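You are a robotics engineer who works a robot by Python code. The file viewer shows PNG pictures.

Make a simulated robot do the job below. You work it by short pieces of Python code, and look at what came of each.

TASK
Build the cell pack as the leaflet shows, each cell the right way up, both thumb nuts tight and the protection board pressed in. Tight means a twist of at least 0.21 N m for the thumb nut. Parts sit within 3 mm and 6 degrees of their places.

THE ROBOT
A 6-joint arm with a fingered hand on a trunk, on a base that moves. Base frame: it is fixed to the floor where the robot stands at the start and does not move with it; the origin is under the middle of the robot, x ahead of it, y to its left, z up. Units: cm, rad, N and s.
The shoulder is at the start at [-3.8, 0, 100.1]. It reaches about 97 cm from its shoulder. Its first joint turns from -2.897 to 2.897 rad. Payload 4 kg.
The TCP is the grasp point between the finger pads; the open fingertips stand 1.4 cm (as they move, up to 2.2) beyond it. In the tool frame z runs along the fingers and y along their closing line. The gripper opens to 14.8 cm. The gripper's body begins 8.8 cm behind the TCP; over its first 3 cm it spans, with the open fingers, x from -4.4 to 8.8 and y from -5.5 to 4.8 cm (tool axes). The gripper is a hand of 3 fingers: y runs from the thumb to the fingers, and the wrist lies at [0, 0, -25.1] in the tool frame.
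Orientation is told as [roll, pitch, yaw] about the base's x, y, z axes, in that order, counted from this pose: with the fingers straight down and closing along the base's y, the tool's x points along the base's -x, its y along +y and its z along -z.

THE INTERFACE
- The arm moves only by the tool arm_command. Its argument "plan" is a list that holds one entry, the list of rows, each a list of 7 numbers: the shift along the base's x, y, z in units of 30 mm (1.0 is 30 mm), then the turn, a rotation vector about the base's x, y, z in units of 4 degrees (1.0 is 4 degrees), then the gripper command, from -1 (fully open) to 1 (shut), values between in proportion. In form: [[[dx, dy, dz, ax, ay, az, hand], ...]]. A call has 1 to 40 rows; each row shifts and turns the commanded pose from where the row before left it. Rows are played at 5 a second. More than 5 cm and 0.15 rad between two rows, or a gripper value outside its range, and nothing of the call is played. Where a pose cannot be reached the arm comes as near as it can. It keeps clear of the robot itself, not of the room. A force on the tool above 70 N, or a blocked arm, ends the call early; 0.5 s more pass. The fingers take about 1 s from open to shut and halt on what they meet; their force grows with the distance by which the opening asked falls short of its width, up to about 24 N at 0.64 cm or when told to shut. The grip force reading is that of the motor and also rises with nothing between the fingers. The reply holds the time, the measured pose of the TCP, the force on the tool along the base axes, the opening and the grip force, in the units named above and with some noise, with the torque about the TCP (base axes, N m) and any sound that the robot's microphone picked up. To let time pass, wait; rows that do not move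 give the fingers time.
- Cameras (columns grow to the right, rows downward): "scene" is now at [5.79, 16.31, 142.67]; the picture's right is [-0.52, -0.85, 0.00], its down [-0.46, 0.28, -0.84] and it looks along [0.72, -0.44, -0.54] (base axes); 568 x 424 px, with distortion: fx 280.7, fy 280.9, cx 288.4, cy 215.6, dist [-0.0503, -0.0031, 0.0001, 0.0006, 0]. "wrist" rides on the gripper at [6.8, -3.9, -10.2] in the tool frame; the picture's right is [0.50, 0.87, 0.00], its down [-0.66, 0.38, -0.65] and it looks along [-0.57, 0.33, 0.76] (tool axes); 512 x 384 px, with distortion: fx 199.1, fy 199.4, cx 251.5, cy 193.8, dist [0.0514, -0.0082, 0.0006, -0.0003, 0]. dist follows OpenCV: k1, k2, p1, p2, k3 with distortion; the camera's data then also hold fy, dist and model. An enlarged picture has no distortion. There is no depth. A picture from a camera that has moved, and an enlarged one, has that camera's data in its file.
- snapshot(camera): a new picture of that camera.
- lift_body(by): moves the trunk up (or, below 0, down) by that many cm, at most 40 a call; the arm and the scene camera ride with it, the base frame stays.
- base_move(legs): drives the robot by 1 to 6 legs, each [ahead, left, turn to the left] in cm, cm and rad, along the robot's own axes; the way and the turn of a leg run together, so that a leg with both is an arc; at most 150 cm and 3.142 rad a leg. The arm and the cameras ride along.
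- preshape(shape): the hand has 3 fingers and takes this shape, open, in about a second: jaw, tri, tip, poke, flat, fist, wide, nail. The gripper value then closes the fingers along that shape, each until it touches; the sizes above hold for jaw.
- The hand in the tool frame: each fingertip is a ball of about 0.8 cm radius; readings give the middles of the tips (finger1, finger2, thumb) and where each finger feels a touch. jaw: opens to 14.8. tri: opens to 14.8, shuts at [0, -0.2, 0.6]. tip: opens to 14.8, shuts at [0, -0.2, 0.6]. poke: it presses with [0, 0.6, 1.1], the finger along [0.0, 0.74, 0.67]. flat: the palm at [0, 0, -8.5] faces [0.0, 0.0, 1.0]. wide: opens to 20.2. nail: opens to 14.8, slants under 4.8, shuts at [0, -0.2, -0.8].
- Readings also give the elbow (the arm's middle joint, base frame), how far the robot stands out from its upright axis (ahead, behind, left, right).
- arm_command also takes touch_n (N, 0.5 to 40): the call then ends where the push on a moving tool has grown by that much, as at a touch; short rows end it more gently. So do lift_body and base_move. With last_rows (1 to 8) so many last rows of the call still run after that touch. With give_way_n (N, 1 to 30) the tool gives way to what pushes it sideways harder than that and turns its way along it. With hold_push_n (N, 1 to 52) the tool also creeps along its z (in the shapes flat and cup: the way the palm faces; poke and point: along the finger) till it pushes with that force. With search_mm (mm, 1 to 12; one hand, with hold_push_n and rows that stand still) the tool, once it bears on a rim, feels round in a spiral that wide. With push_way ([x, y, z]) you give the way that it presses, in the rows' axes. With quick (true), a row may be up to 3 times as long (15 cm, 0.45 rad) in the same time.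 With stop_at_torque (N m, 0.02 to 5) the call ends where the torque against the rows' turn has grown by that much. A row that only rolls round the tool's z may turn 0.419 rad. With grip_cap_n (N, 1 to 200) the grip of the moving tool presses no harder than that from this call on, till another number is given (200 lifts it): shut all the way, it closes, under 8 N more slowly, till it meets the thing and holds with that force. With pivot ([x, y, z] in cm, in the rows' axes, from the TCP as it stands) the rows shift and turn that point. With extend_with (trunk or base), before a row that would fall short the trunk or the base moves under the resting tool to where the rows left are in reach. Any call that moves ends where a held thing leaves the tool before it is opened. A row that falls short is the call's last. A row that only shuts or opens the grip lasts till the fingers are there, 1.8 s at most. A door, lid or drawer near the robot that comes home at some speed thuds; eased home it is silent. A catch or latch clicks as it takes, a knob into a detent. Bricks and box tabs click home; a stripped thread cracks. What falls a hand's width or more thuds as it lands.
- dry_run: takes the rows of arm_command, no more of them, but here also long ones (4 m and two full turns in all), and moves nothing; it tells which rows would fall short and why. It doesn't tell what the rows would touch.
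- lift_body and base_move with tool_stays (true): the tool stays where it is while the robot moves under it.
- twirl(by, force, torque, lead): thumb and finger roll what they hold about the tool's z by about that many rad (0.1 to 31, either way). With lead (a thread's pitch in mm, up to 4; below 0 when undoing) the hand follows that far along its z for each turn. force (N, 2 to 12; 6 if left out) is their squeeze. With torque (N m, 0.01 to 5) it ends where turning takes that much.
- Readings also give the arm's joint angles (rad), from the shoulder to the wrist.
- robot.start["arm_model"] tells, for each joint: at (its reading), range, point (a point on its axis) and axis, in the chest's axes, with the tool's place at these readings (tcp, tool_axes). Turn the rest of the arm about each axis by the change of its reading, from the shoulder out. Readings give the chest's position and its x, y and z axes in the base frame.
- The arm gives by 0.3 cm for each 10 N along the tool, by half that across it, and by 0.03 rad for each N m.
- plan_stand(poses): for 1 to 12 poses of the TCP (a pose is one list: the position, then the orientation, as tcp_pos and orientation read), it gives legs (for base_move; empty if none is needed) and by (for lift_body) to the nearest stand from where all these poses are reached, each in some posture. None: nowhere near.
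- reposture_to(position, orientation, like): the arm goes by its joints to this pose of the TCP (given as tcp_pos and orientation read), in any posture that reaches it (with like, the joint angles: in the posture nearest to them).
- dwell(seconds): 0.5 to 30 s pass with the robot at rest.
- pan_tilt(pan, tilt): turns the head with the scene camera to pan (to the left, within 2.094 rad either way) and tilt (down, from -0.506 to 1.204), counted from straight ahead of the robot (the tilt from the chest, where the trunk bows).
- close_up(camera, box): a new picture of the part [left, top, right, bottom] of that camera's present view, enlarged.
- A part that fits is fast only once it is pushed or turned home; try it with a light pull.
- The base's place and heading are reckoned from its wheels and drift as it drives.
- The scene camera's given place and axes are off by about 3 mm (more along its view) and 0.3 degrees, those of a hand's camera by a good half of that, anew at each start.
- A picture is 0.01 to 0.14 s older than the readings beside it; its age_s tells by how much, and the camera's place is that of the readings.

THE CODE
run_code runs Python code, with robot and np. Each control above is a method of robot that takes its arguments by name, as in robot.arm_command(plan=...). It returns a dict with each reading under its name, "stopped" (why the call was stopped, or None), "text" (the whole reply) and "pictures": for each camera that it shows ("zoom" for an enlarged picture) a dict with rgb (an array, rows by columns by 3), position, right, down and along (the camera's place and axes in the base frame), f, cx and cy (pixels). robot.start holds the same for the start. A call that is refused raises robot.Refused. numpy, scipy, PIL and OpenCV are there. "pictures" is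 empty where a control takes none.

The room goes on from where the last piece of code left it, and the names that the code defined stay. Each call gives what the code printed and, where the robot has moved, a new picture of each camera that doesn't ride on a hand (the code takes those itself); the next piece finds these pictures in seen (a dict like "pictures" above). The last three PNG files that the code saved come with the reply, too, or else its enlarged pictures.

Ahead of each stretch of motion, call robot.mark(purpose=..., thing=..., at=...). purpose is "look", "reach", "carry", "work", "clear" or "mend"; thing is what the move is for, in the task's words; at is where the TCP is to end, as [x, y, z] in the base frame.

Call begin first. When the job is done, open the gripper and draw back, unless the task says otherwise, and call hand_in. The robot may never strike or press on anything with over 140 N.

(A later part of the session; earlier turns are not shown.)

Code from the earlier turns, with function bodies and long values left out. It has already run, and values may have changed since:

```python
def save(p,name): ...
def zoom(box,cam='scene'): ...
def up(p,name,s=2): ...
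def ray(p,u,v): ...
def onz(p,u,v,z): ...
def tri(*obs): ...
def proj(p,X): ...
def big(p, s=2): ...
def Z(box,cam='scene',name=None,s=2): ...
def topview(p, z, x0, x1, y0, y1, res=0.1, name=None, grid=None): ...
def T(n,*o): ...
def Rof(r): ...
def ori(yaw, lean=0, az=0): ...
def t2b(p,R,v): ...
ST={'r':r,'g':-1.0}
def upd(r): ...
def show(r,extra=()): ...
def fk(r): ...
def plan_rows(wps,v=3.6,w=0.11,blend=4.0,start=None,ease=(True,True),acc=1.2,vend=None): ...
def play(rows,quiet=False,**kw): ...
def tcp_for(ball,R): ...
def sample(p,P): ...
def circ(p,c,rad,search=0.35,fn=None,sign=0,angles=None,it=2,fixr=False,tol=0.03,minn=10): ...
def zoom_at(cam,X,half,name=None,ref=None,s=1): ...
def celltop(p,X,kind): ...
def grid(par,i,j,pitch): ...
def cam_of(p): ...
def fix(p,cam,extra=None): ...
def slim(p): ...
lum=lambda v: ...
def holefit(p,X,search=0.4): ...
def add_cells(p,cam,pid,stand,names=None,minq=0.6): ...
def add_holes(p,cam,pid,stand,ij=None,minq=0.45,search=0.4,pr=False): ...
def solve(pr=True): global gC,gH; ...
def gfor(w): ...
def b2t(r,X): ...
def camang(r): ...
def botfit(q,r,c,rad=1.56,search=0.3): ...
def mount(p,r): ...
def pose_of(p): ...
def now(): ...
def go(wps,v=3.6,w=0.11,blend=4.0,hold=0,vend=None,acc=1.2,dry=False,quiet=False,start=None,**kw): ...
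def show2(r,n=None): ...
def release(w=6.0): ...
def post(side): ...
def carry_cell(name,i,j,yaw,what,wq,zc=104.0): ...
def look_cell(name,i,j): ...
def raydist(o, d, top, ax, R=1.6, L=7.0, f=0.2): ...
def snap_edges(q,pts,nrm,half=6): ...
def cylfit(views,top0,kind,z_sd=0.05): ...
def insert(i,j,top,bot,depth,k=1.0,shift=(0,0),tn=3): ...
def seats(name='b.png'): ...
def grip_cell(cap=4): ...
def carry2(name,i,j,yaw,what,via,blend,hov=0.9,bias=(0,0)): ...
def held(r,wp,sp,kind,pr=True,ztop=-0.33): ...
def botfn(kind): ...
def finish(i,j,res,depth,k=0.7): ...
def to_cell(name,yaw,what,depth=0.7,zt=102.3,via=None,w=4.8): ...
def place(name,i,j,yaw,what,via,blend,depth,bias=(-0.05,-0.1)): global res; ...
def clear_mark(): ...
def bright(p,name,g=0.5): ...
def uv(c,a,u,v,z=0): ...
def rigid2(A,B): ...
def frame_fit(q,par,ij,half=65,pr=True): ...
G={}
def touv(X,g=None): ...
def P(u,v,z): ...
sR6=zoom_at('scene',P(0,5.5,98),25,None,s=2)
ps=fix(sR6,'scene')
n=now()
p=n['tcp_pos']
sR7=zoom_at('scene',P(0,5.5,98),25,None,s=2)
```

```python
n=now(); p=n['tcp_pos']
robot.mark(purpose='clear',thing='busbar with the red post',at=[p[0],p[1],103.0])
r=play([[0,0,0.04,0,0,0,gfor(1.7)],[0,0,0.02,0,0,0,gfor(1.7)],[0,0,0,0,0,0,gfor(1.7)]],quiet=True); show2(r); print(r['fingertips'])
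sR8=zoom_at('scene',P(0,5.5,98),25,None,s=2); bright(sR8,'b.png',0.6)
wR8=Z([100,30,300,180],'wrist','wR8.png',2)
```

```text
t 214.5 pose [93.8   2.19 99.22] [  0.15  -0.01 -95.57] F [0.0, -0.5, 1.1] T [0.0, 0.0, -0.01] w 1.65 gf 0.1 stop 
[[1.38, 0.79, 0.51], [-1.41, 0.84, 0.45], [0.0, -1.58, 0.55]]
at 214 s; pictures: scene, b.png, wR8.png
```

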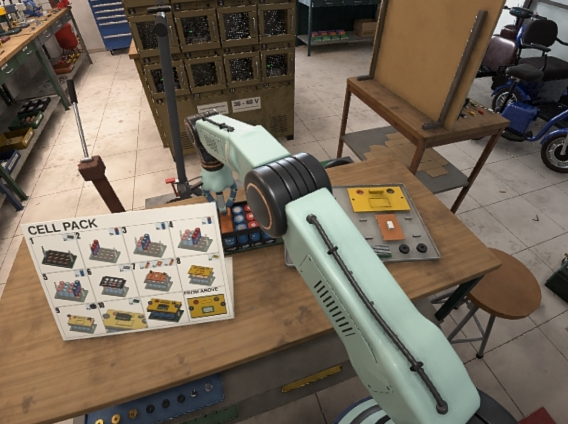

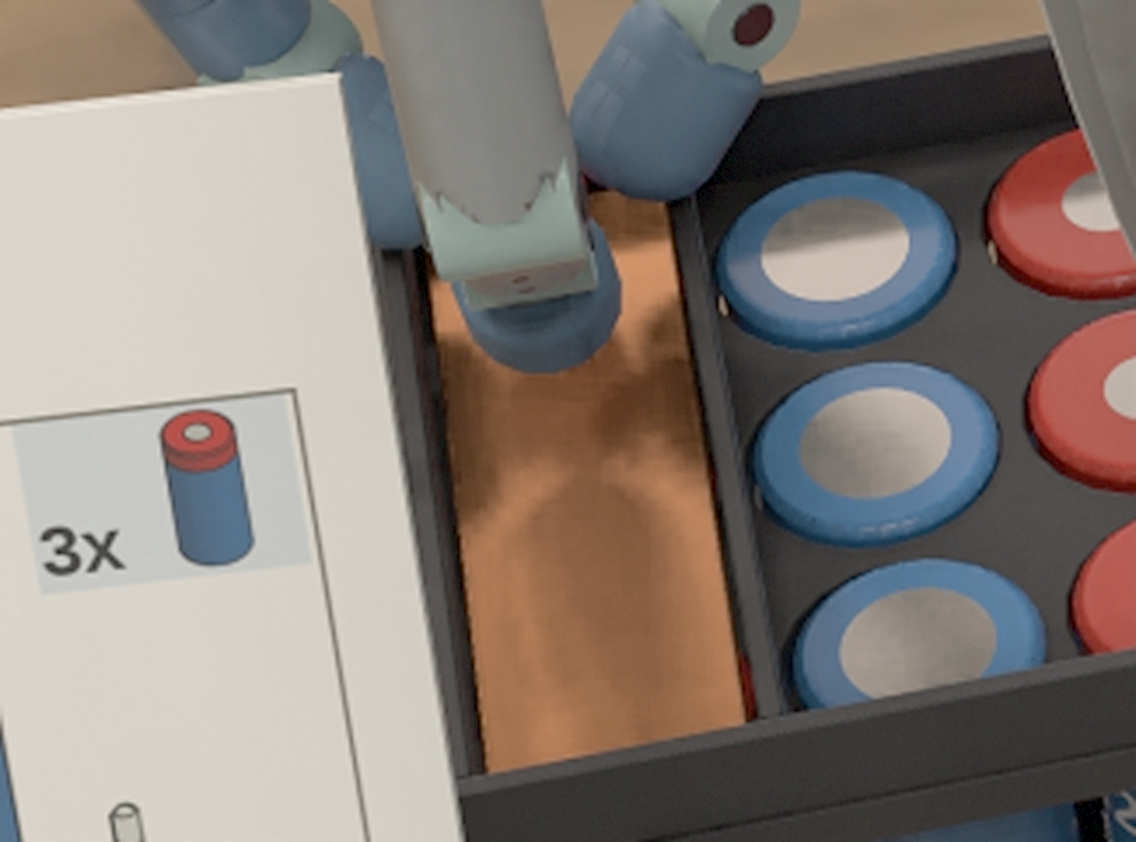

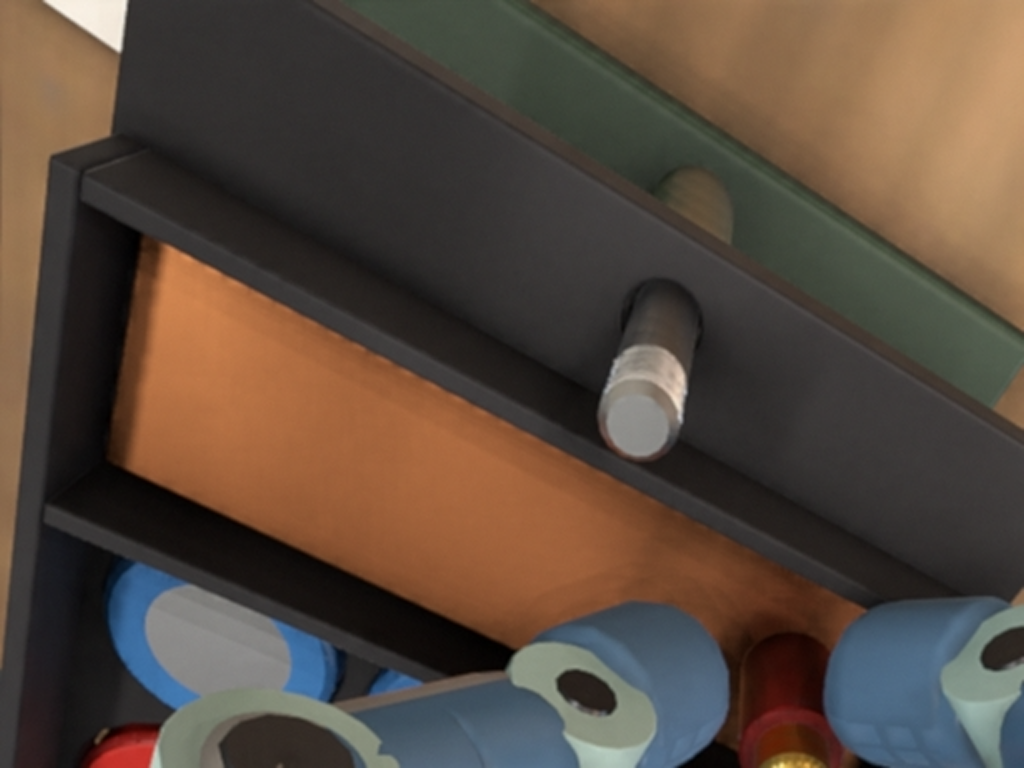

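```python
n=now(); p=n['tcp_pos']
robot.mark(purpose='reach',thing='wide middle busbar',at=[76.4,-46.55,90.0])
r=go([([p[0],p[1],103.4],ori(-95.6),gfor(3.2)),([90,-14,103.4],ori(-98),gfor(6)),([78,-42.5,100.5],ori(-106.5),gfor(13)),([76.4,-46.55,96.0],ori(-107.2),gfor(14.8))],v=4.2,acc=1.2,blend=[2,5,3])
r=upd(robot.preshape(shape='nail')); ST['g']=-1; show2(r); print(r['fingertips'])
wM1=Z([128,60,384,252],'wrist','wM1.png',2)
sM1=zoom_at('scene',[76.4,-46.5,92],45,'sM1.png',s=2)
sP1=zoom_at('scene',P(0,0,97),40,'sP1.png',s=2)
```

```text
t 218.5 pose [ 76.28 -46.49  96.05] [  -0.22    0.09 -107.19] F [-0.3, -0.2, -0.2] T [-0.02, -0.02, 0.02] w 14.75 gf 0.0 stop 
t 219.4 pose [ 76.27 -46.48  96.07] [  -0.2     0.05 -107.21] F [0.3, 0.0, -0.3] T [-0.03, 0.0, 0.01] w 14.79 gf 0.1 stop 
[[7.11, 4.08, 0.6], [-7.05, 4.05, 0.54], [-0.02, -8.22, 0.61]]
at 219 s; pictures: scene, wM1.png, sM1.png, sP1.png
```

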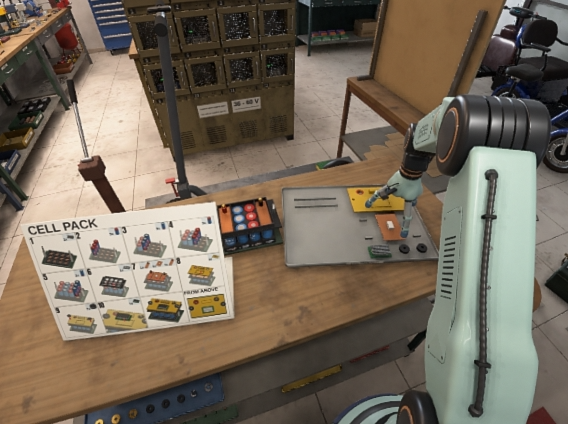

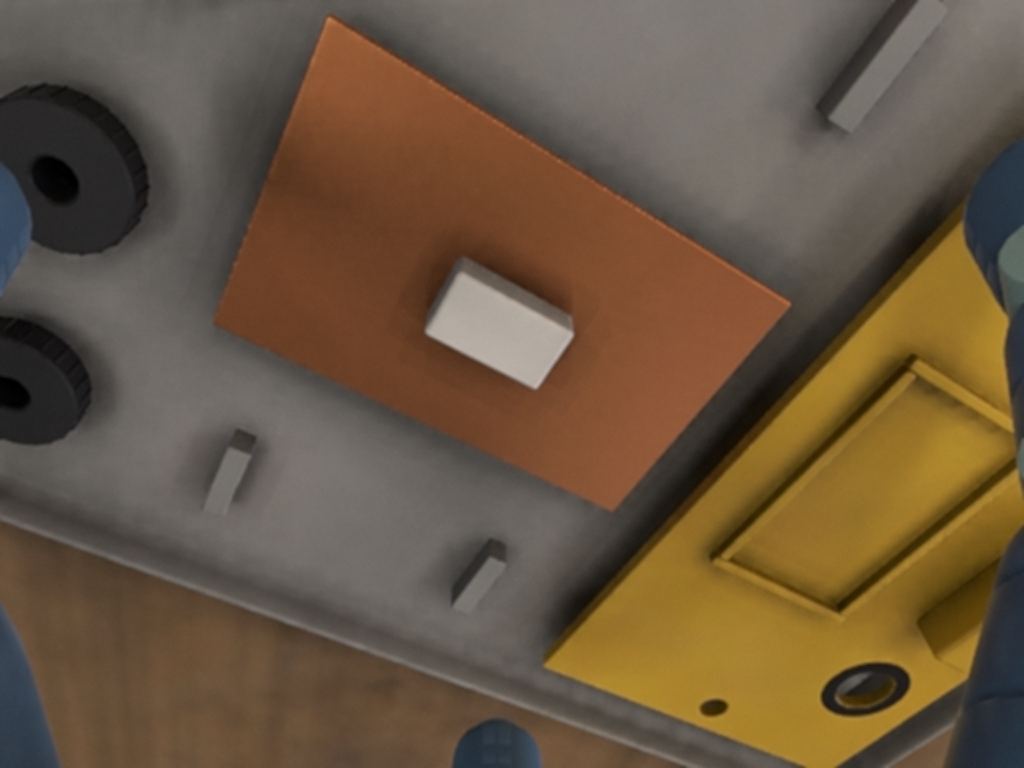

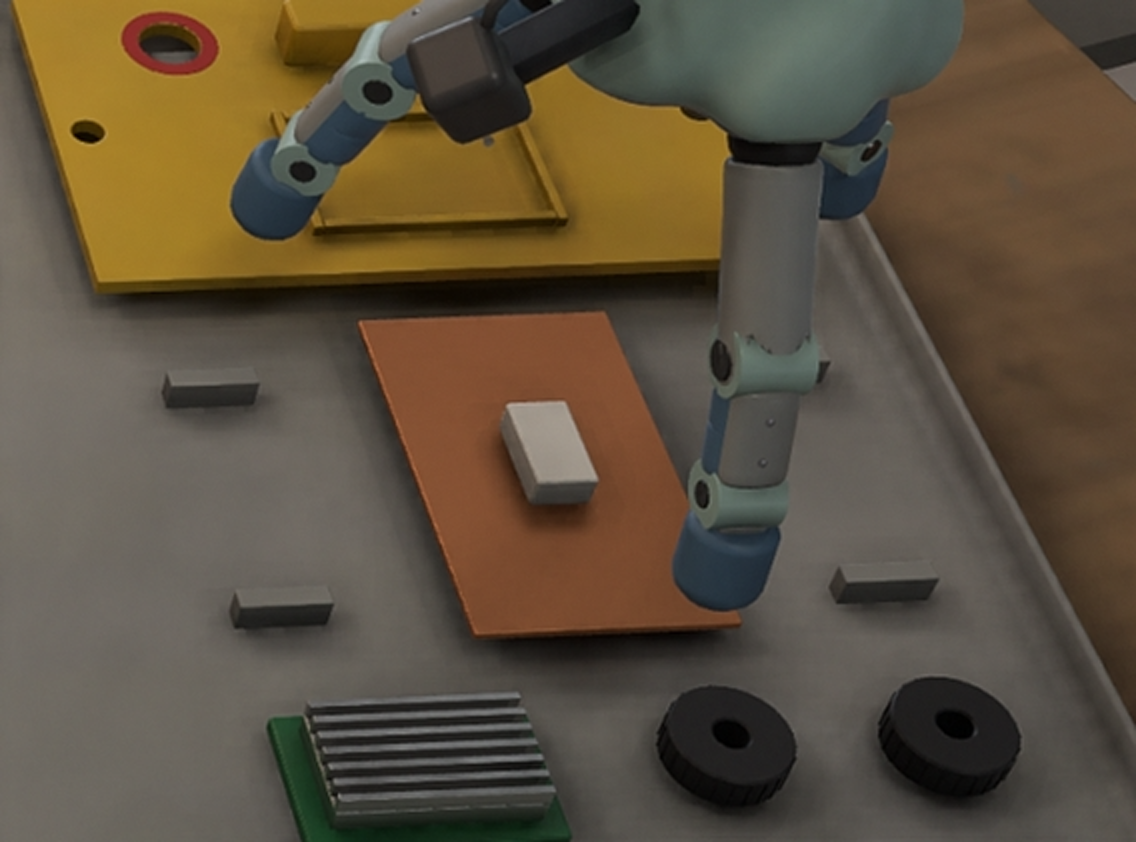

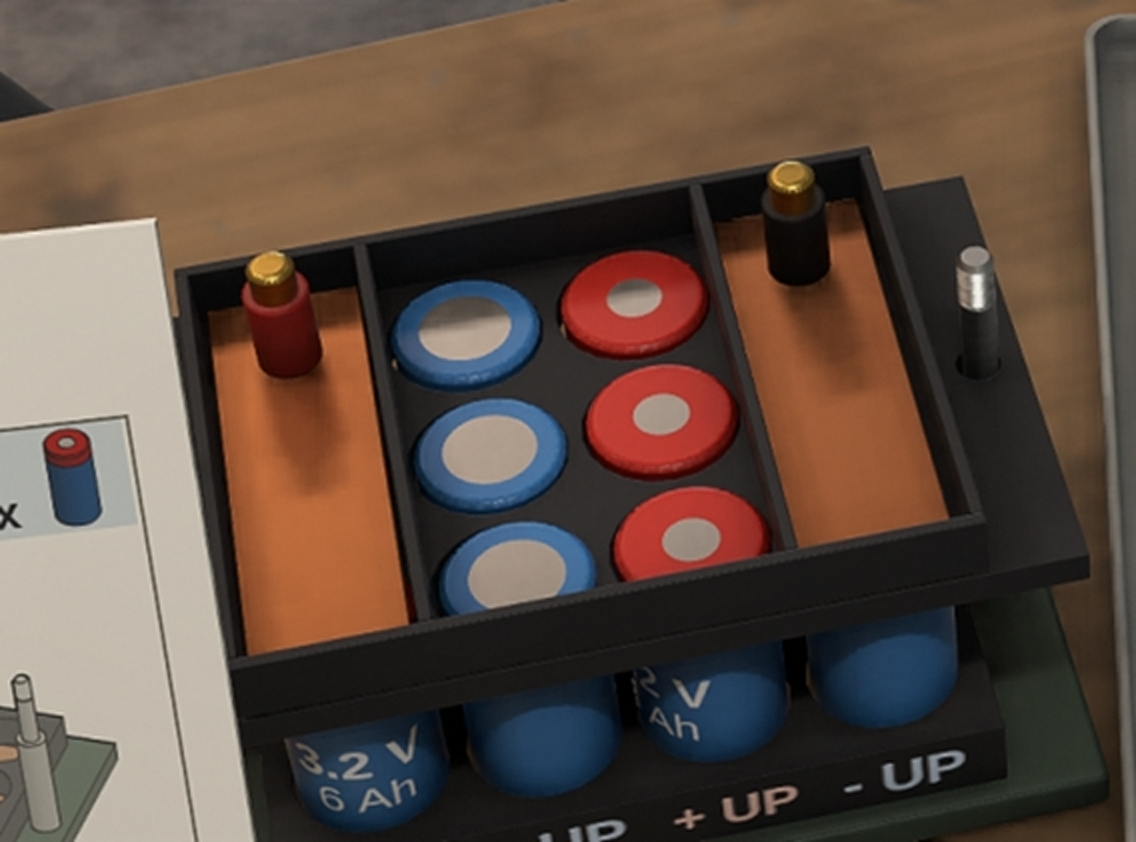

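```python
pw=fix(wM1,'wrist'); ps=fix(sM1,'scene')
pts={'M_fl':((329,17),(473,632)),'M_fr':((216,322),(741,623)),'M_bl':((790,304),(359,323)),'M_br':((612,511),(605,312)),
'blk_fl':((461,270),(537,484)),'blk_fr':((425,331),(596,482)),'blk_bl':((573,333),(507,404)),'blk_br':((536,388),(565,402)),
'nut1':((56,179),(731,733)),'nut2':((8,393),(954,723)),'seat_fl':((914,360),(313,228)),'seat_fr':((713,561),(567,217))}
for k,(a,b) in pts.items():
    X,e=tri((pw,*a),(ps,*b)); print(k,X,np.round(e,2)); G[k+'2']=X
print('cov fr',onz(pw,545,665,89.55),'hole R',onz(pw,713,707,89.55),'ring K',onz(pw,865,688,89.6))
print('scene cov fl',onz(ps,95,282,89.55),'hole L',onz(ps,88,130,89.55),'ring R',onz(ps,170,42,89.6))
wM1f=robot.snapshot(camera='wrist')['pictures']['wrist']; save(big(wM1f,2),'wM1f.png')
```

```text
M_fl [ 72.18 -41.75  89.63] [0.03 0.03]
M_fr [ 70.21 -48.21  89.52] [0.02 0.02]
M_bl [ 82.55 -44.98  89.48] [0.02 0.02]
M_br [ 80.57 -51.45  89.51] [0.01 0.01]
blk_fl [ 75.28 -45.41  90.45] [0. 0.]
blk_fr [ 74.8  -46.86  90.48] [0.01 0.01]
blk_bl [ 77.86 -46.21  90.54] [0.01 0.01]
blk_br [ 77.44 -47.72  90.48] [0.02 0.02]
nut1 [ 67.24 -45.62  89.86] [0.01 0.01]
nut2 [ 65.61 -50.84  89.93] [0.01 0.01]
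seat_fl [ 85.64 -45.37  90.04] [0.03 0.03]
seat_fr [ 83.6  -52.11  90.09] [0.03 0.03]
cov fr [ 80.45 -57.9   89.55] hole R [ 86.51 -58.74  89.55] ring K [ 90.91 -56.64  89.6 ]
scene cov fl [ 86.3  -39.02  89.55] hole L [ 91.77 -41.85  89.55] ring R [ 94.25 -45.95  89.6 ]
at 219 s; pictures: wM1f.png
```

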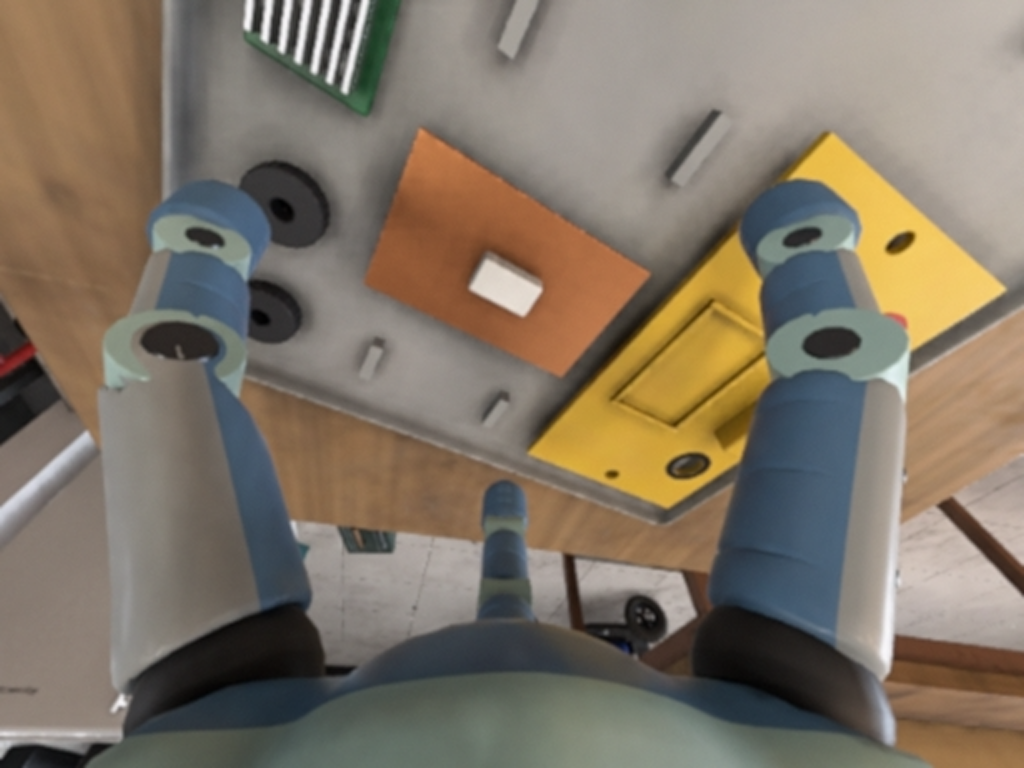

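```python
cM=uv([76.35,-46.55,0],np.radians(-17.4),-0.15,0,0)
r=go([([cM[0],cM[1],93.6],ori(-107.4),gfor(3.7)),([cM[0],cM[1],92.3],ori(-107.4),gfor(3.7))],v=0.8,acc=0.6,blend=0.5,hold=2)
print(r['fingertips'])
wM2=Z([128,60,384,252],'wrist','wM2.png',2)
sM2=zoom_at('scene',[76.4,-46.5,92],25,'sM2.png',s=2)
```

```text
t 221.5 pose [ 76.22 -46.55  92.24] [   0.14    0.06 -107.27] F [-0.13, 0.13, -0.03] T [0.05, 0.01, 0.0] w 4.67 gf 0.1 stop 
[[2.43, 1.36, -0.81], [-2.31, 1.4, -0.79], [0.07, -2.81, -0.64]]
at 222 s; pictures: scene, wM2.png, sM2.png
```

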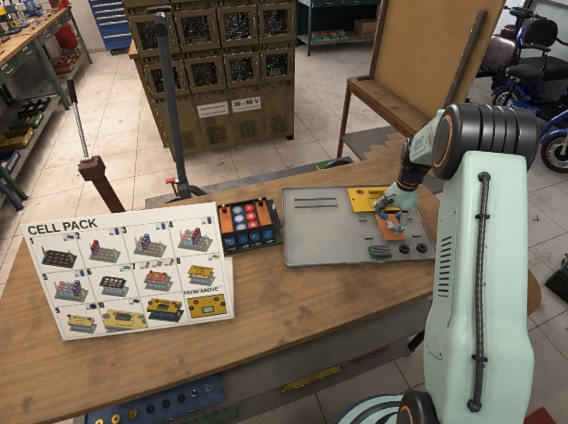

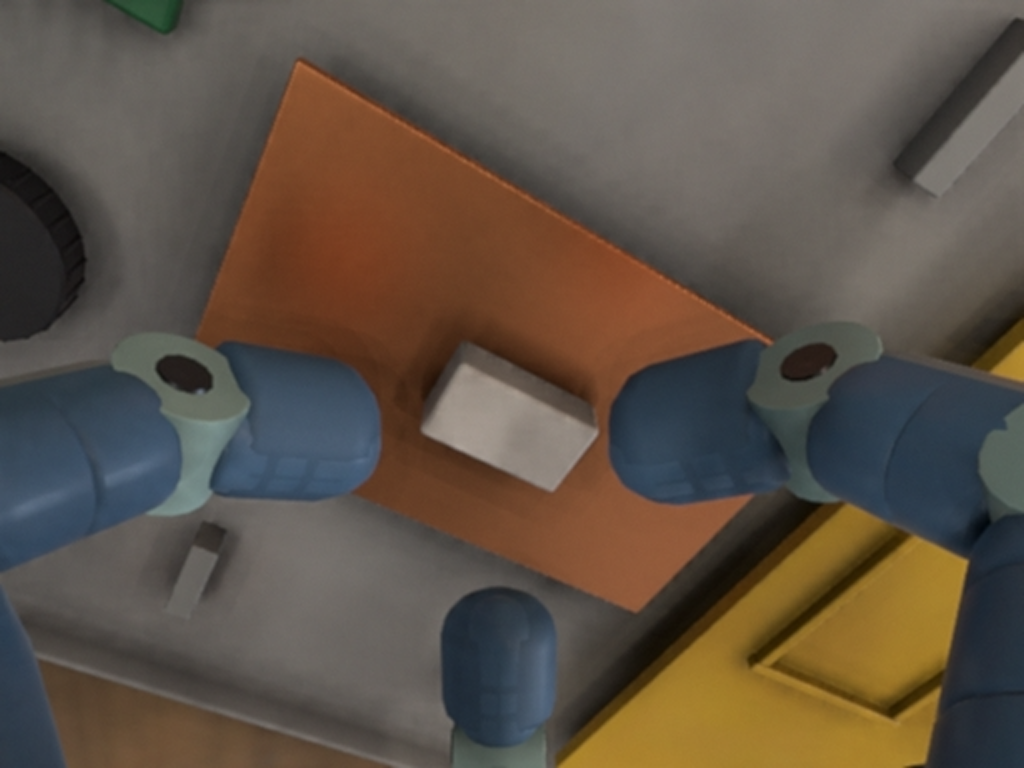

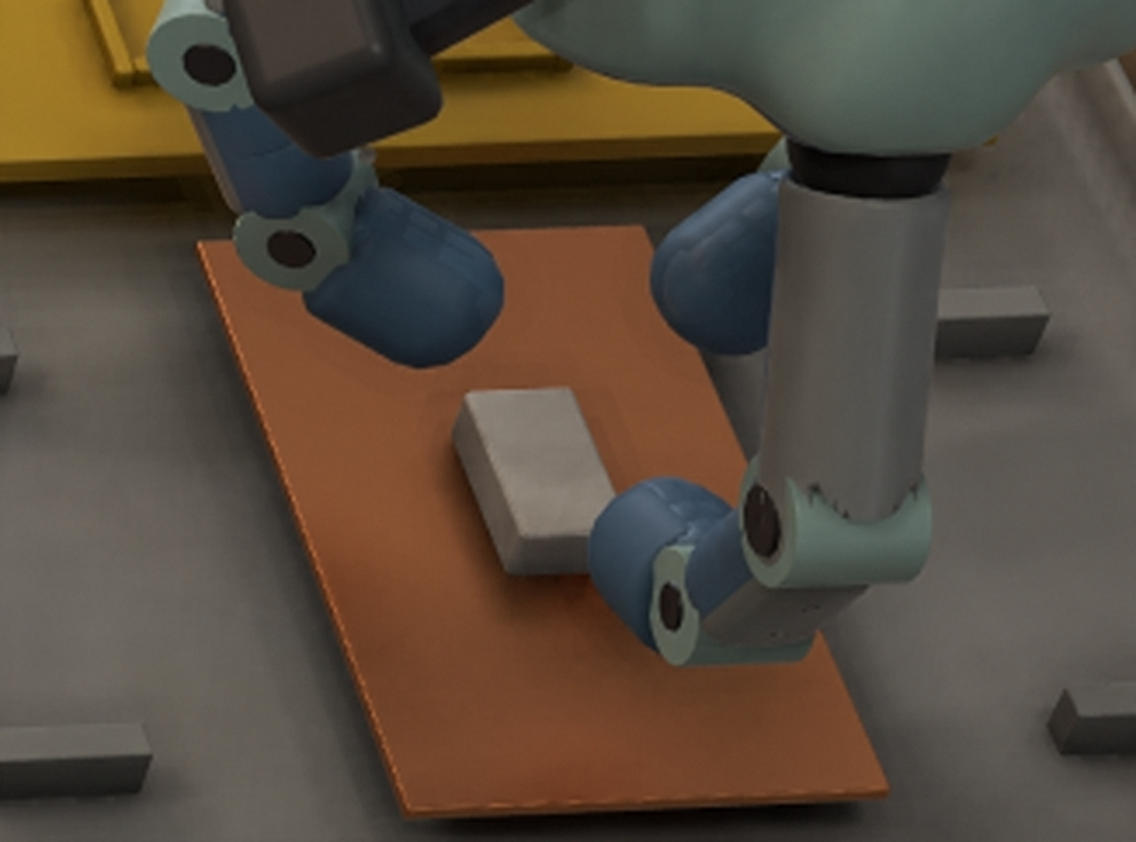

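```python
pw=fix(wM2,'wrist'); ps=fix(sM2,'scene'); n=now()
for nm,a,b in [('f1 DIP',(808,362),(291,247)),('th DIP',(184,374),(671,604))]:
    X,e=tri((pw,*a),(ps,*b)); print(nm,b2t(n,X),e)
r=go([([cM[0],cM[1],89.2],ori(-107.4))],v=0.5,acc=0.5,vend=0.2,touch_n=2.5)
print(r['fingertips'])
wM3=Z([128,60,384,252],'wrist','wM3.png',2)
sM3=zoom_at('scene',[76.4,-46.5,91],25,'sM3.png',s=2)
```

```text
f1 DIP [ 4.48  1.22 -1.9 ] [0.24920164732406686, 0.24920164732405095]
th DIP [ 0.46 -4.85 -1.01] [0.1371845274097556, 0.1371845274097704]
t 223.8 pose [ 76.18 -46.28  89.6 ] [   0.28    0.07 -107.22] F [0.0, -0.2, 1.4] T [-0.05, 0.02, -0.02] w 3.71 gf 0.1 stop stopped in row 8: the force on the tool changed by as much as was asked; the commanded pos
    touch : [None, [-1.98, 0.83, 0.02], None]
[[2.28, 1.28, -0.8], [-2.31, 1.31, -0.81], [-0.02, -2.63, -0.89]]
at 224 s; pictures: scene, wM3.png, sM3.png
```

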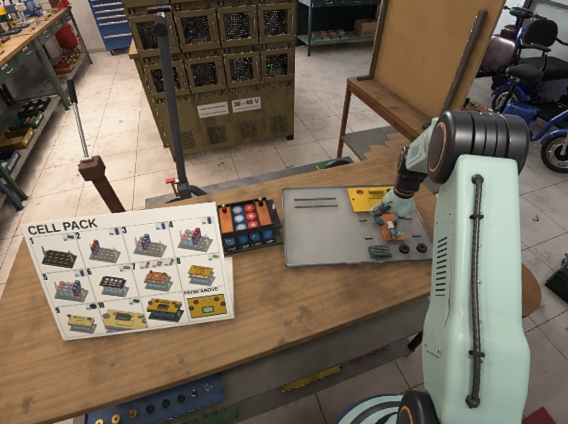

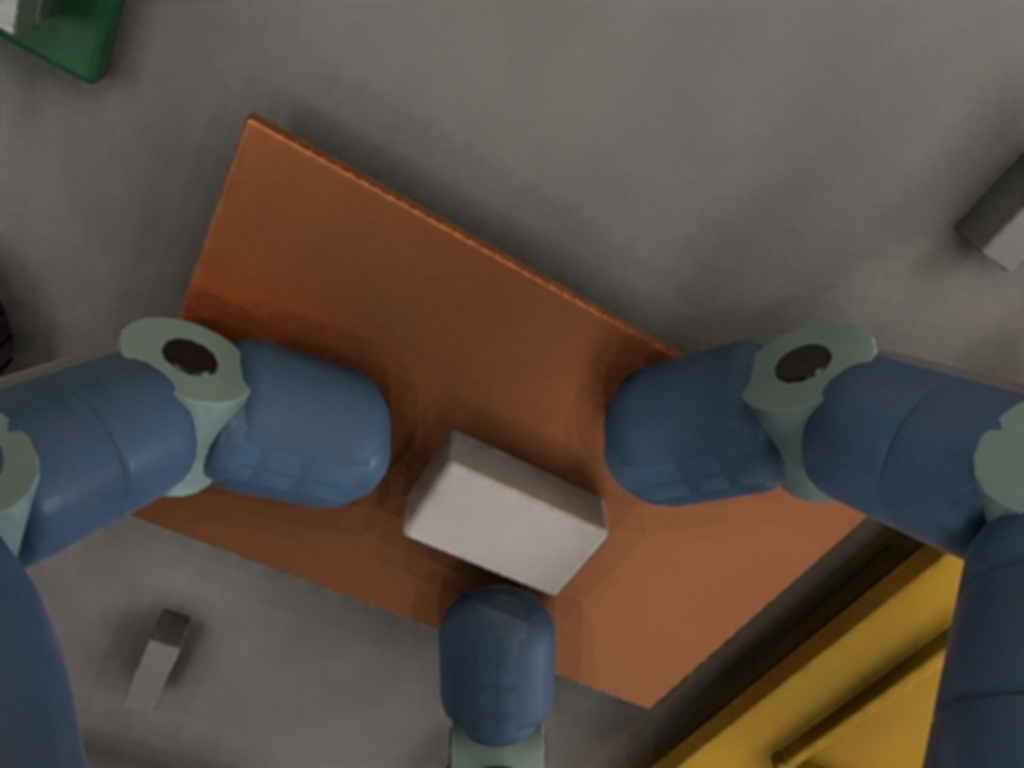

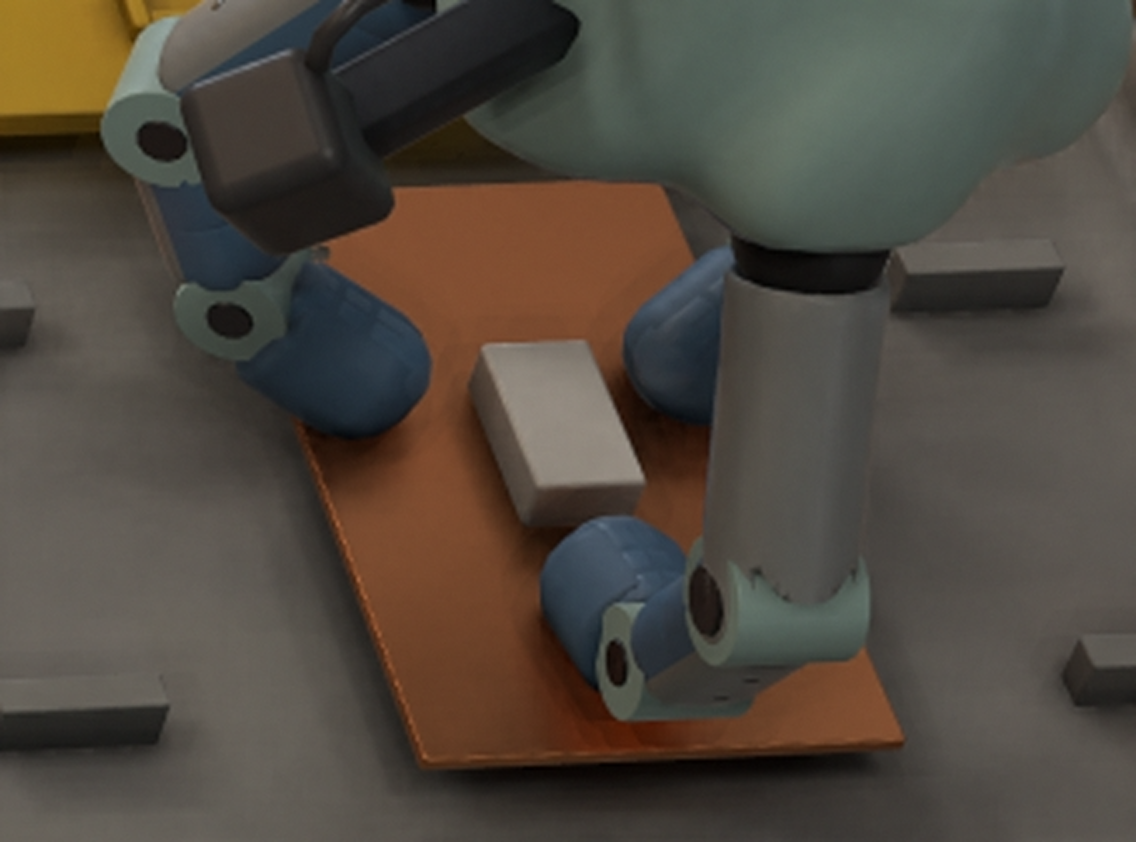

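```python
r=play([[0,0,0,0,0,0,1.0]],quiet=True,grip_cap_n=5,hold_push_n=2); show2(r); print(r['fingertips'])
wM4=Z([128,60,384,252],'wrist','wM4.png',2)
sM4=zoom_at('scene',[76.4,-46.5,91],25,'sM4.png',s=2)
```

```text
t 224.9 pose [ 76.18 -46.27  89.61] [   0.29    0.07 -107.22] F [0.5, 0.8, 2.5] T [0.01, 0.02, -0.02] w 1.99 gf 4.9 stop 
    touch : [[1.02, 0.83, -0.27], [-1.05, 0.92, -0.59], [-0.03, -1.3, -0.57]]
[[1.36, 0.75, -0.77], [-1.61, 0.91, -0.79], [0.03, -1.9, -0.78]]
at 225 s; pictures: scene, wM4.png, sM4.png
```

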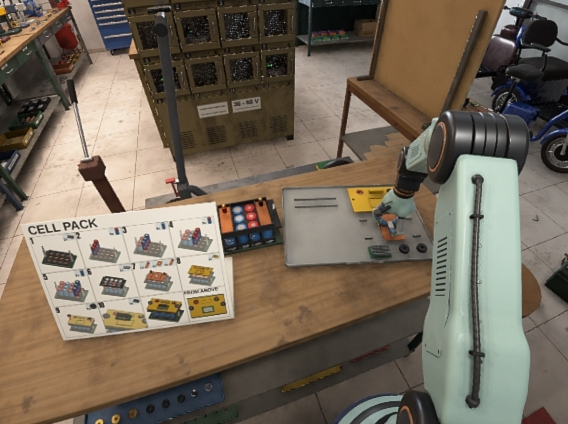

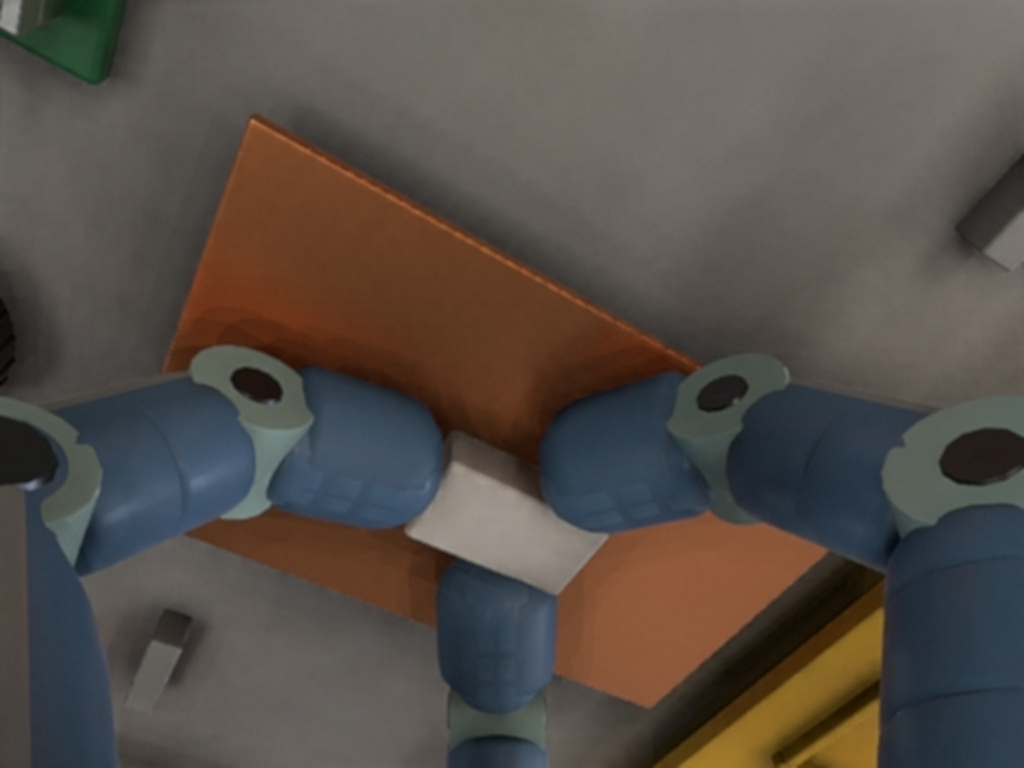

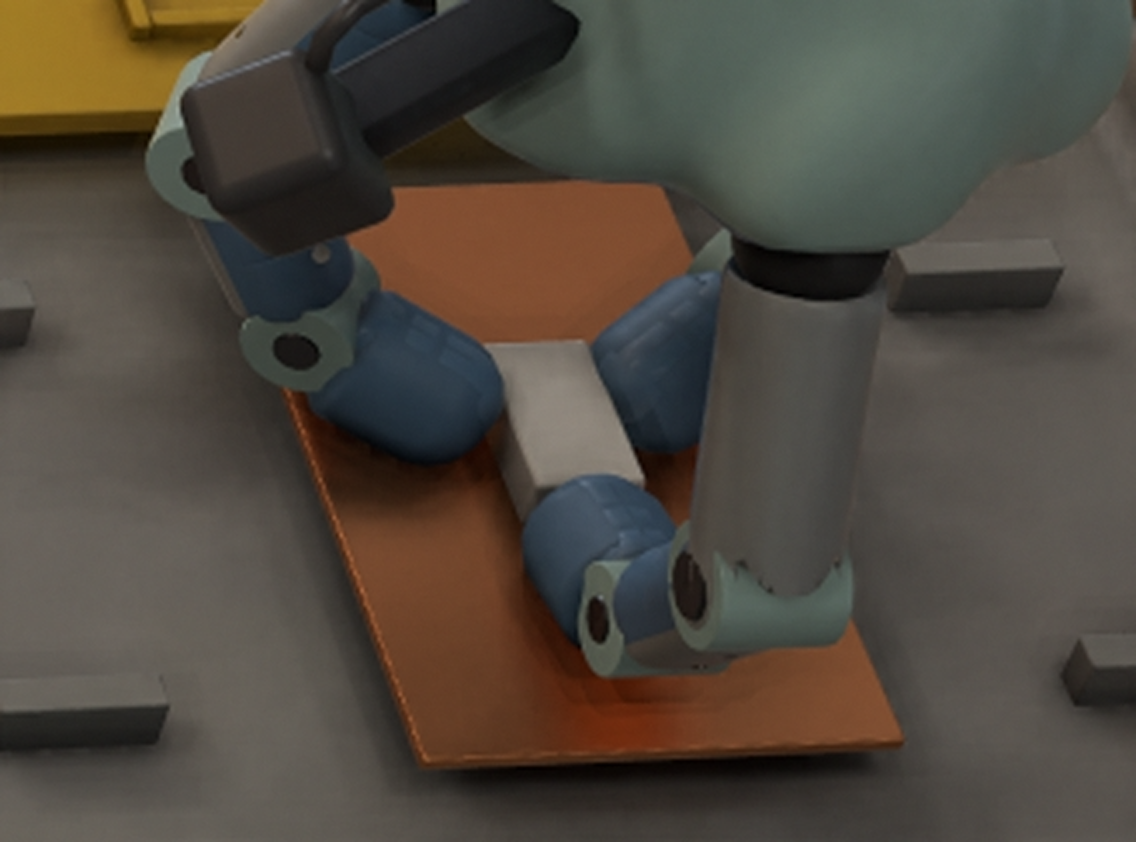

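```python
robot.mark(purpose='carry',thing='wide middle busbar',at=list(P(-0.15,0.05,96.8)))
r=play([[0,0,0.13,0,0,0,1.0]]+[[0,0,0.26,0,0,0,1.0]]*3,quiet=True,grip_cap_n=7); show2(r); print(r['fingertips'])
wM5=Z([128,60,384,252],'wrist','wM5.png',2)
sM5=zoom_at('scene',[76.4,-46.5,92],25,'sM5.png',s=2)
```

```text
t 226.2 pose [ 76.21 -46.37  92.21] [   0.23    0.04 -107.26] F [-0.1, -0.4, -1.1] T [0.01, 0.0, 0.01] w 1.87 gf 7.9 stop 
    touch : [[0.7, 0.89, -0.31], [-0.95, 0.93, -0.27], [-0.06, -1.04, -0.78]]
[[1.46, 0.72, -0.9], [-1.47, 0.85, -0.79], [0.07, -1.66, -0.95]]
at 226 s; pictures: scene, wM5.png, sM5.png
```

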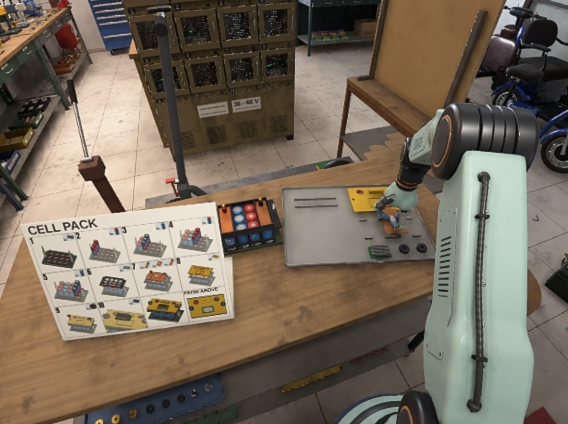

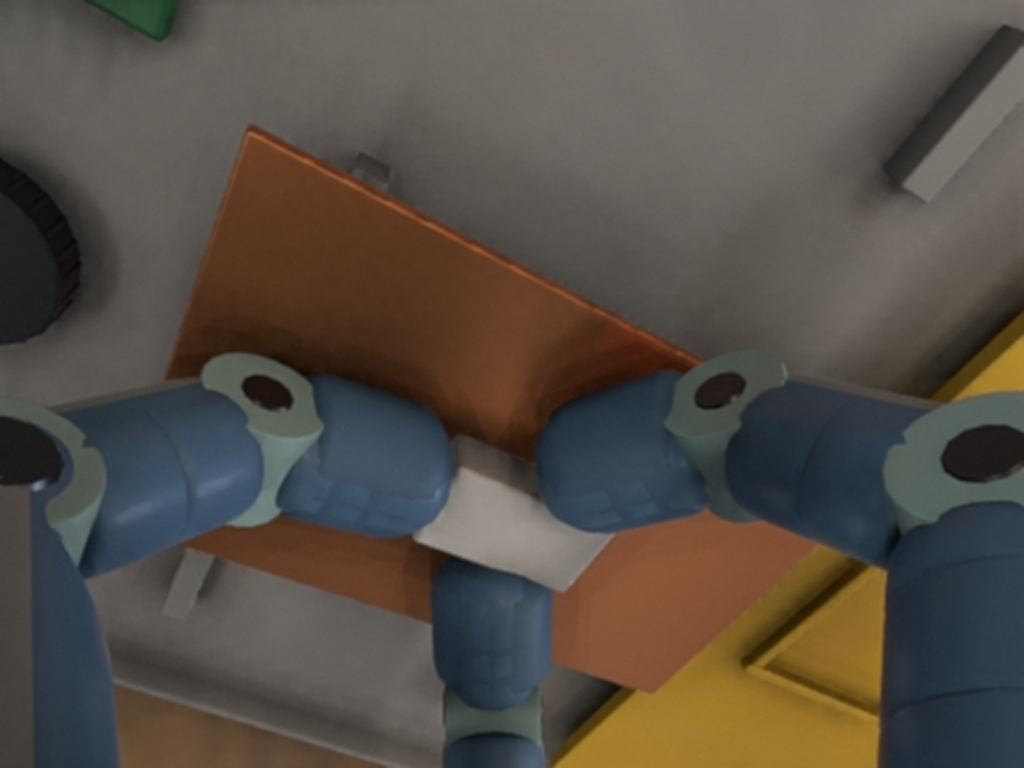

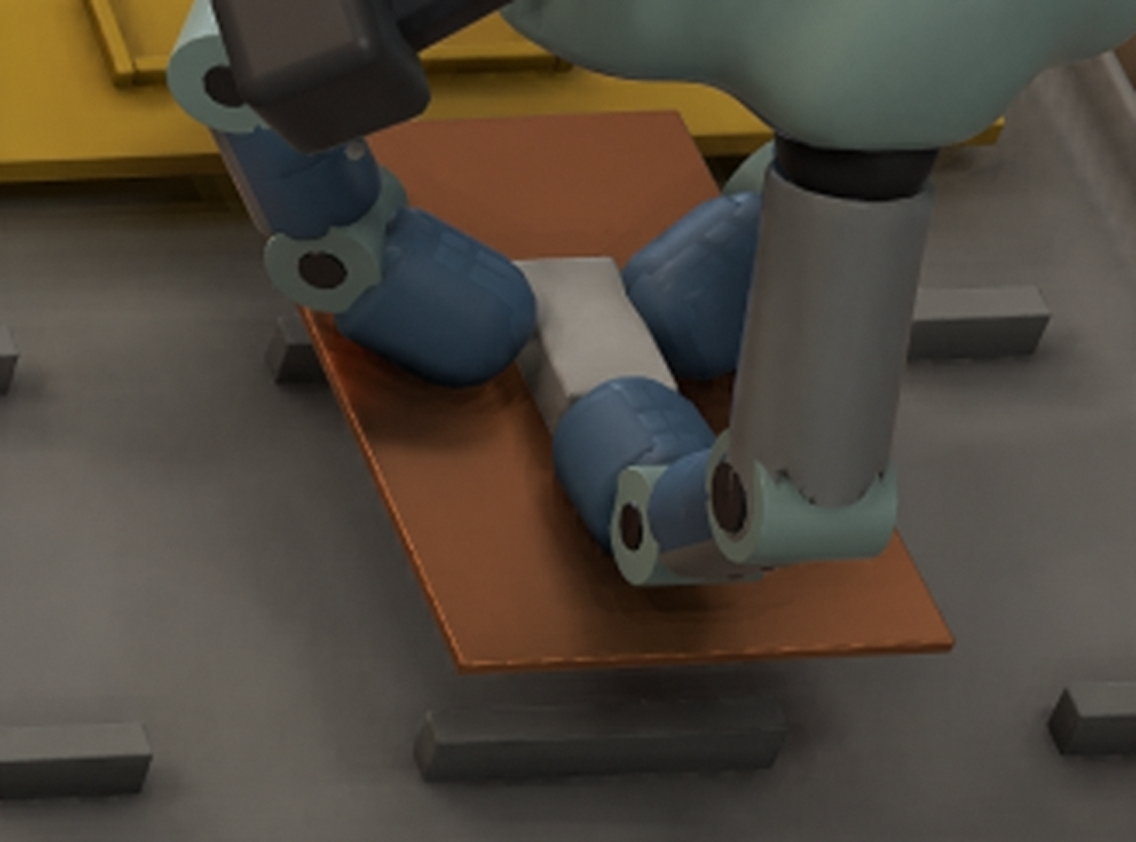

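```python
pw=fix(wM5,'wrist'); ps=fix(sM5,'scene'); n=now()
for nm,a,b in [('fl',(249,130),(460,663)),('br',(652,692),(679,111)),('blk br',(567,591),(611,258))]:
    X,e=tri((pw,*a),(ps,*b)); print(nm,X,b2t(n,X),np.round(e,2))
for z in (91.9,92.1,92.3): print(z,'fr',onz(ps,953,644,z),'fl',onz(ps,460,663,z), 'br',onz(ps,679,111,z))
wM5f=robot.snapshot(camera='wrist')['pictures']['wrist']; save(big(wM5f,2),'wM5f.png')
```

```text
fl [ 72.25 -41.76  92.53] [ 3.22 -5.15 -0.33] [0.03 0.03]
br [ 80.9  -51.69  91.45] [-3.69  6.05  0.78] [0.05 0.05]
blk br [ 77.76 -47.9   92.74] [-1.    1.94 -0.52] [0.05 0.05]
91.9 fr [ 70.63 -48.72  91.9 ] fl [ 72.64 -42.25  91.9 ] br [ 80.61 -51.34  91.9 ]
92.1 fr [ 70.51 -48.56  92.1 ] fl [ 72.51 -42.1   92.1 ] br [ 80.46 -51.17  92.1 ]
92.3 fr [ 70.39 -48.39  92.3 ] fl [ 72.39 -41.96  92.3 ] br [ 80.31 -51.    92.3 ]
at 226 s; pictures: wM5f.png
```

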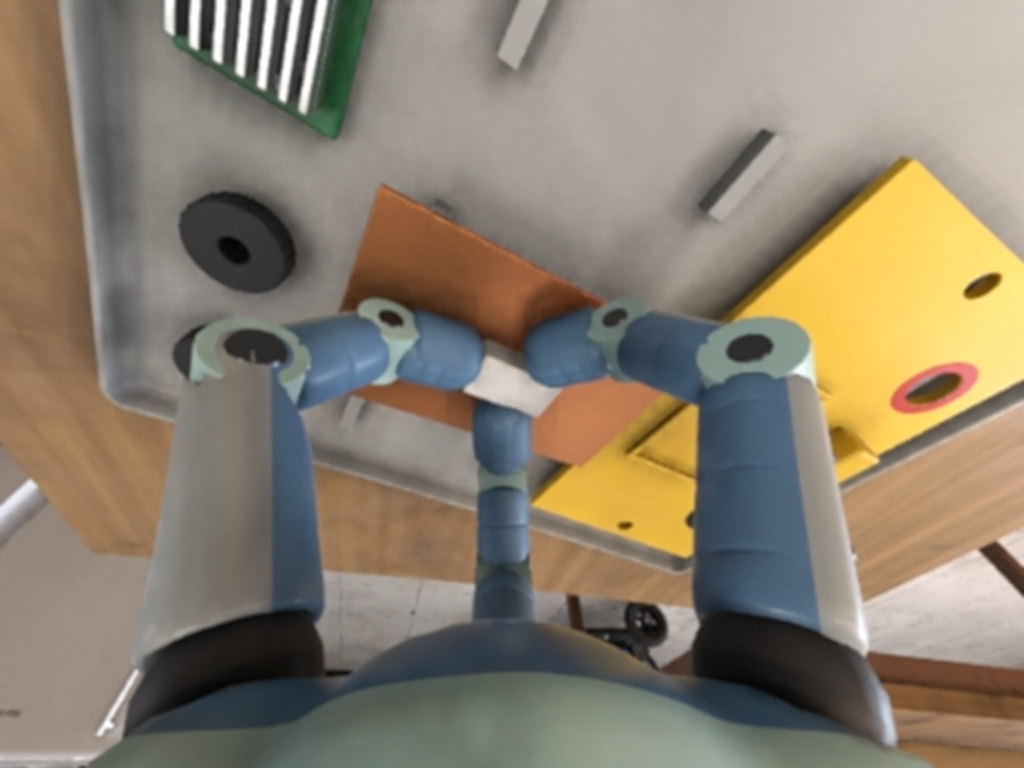

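```python
r=upd(robot.dwell(seconds=1.5)); show2(r); print(r['fingertips'])
wM6=Z([128,60,384,252],'wrist','wM6.png',2)
sM6=zoom_at('scene',[76.4,-46.5,92],25,'sM6.png',s=2)
```

```text
t 227.7 pose [ 76.21 -46.38  92.17] [   0.21    0.05 -107.26] F [0.1, -0.16, -1.82] T [0.06, 0.0, 0.02] w 1.86 gf 7.3 stop 
    touch : [[0.65, 0.92, -0.24], [-0.89, 0.88, -0.26], [-0.06, -1.12, -0.85]]
[[1.45, 0.86, -0.8], [-1.47, 0.85, -0.79], [0.07, -1.66, -0.95]]
at 228 s; pictures: scene, wM6.png, sM6.png
```

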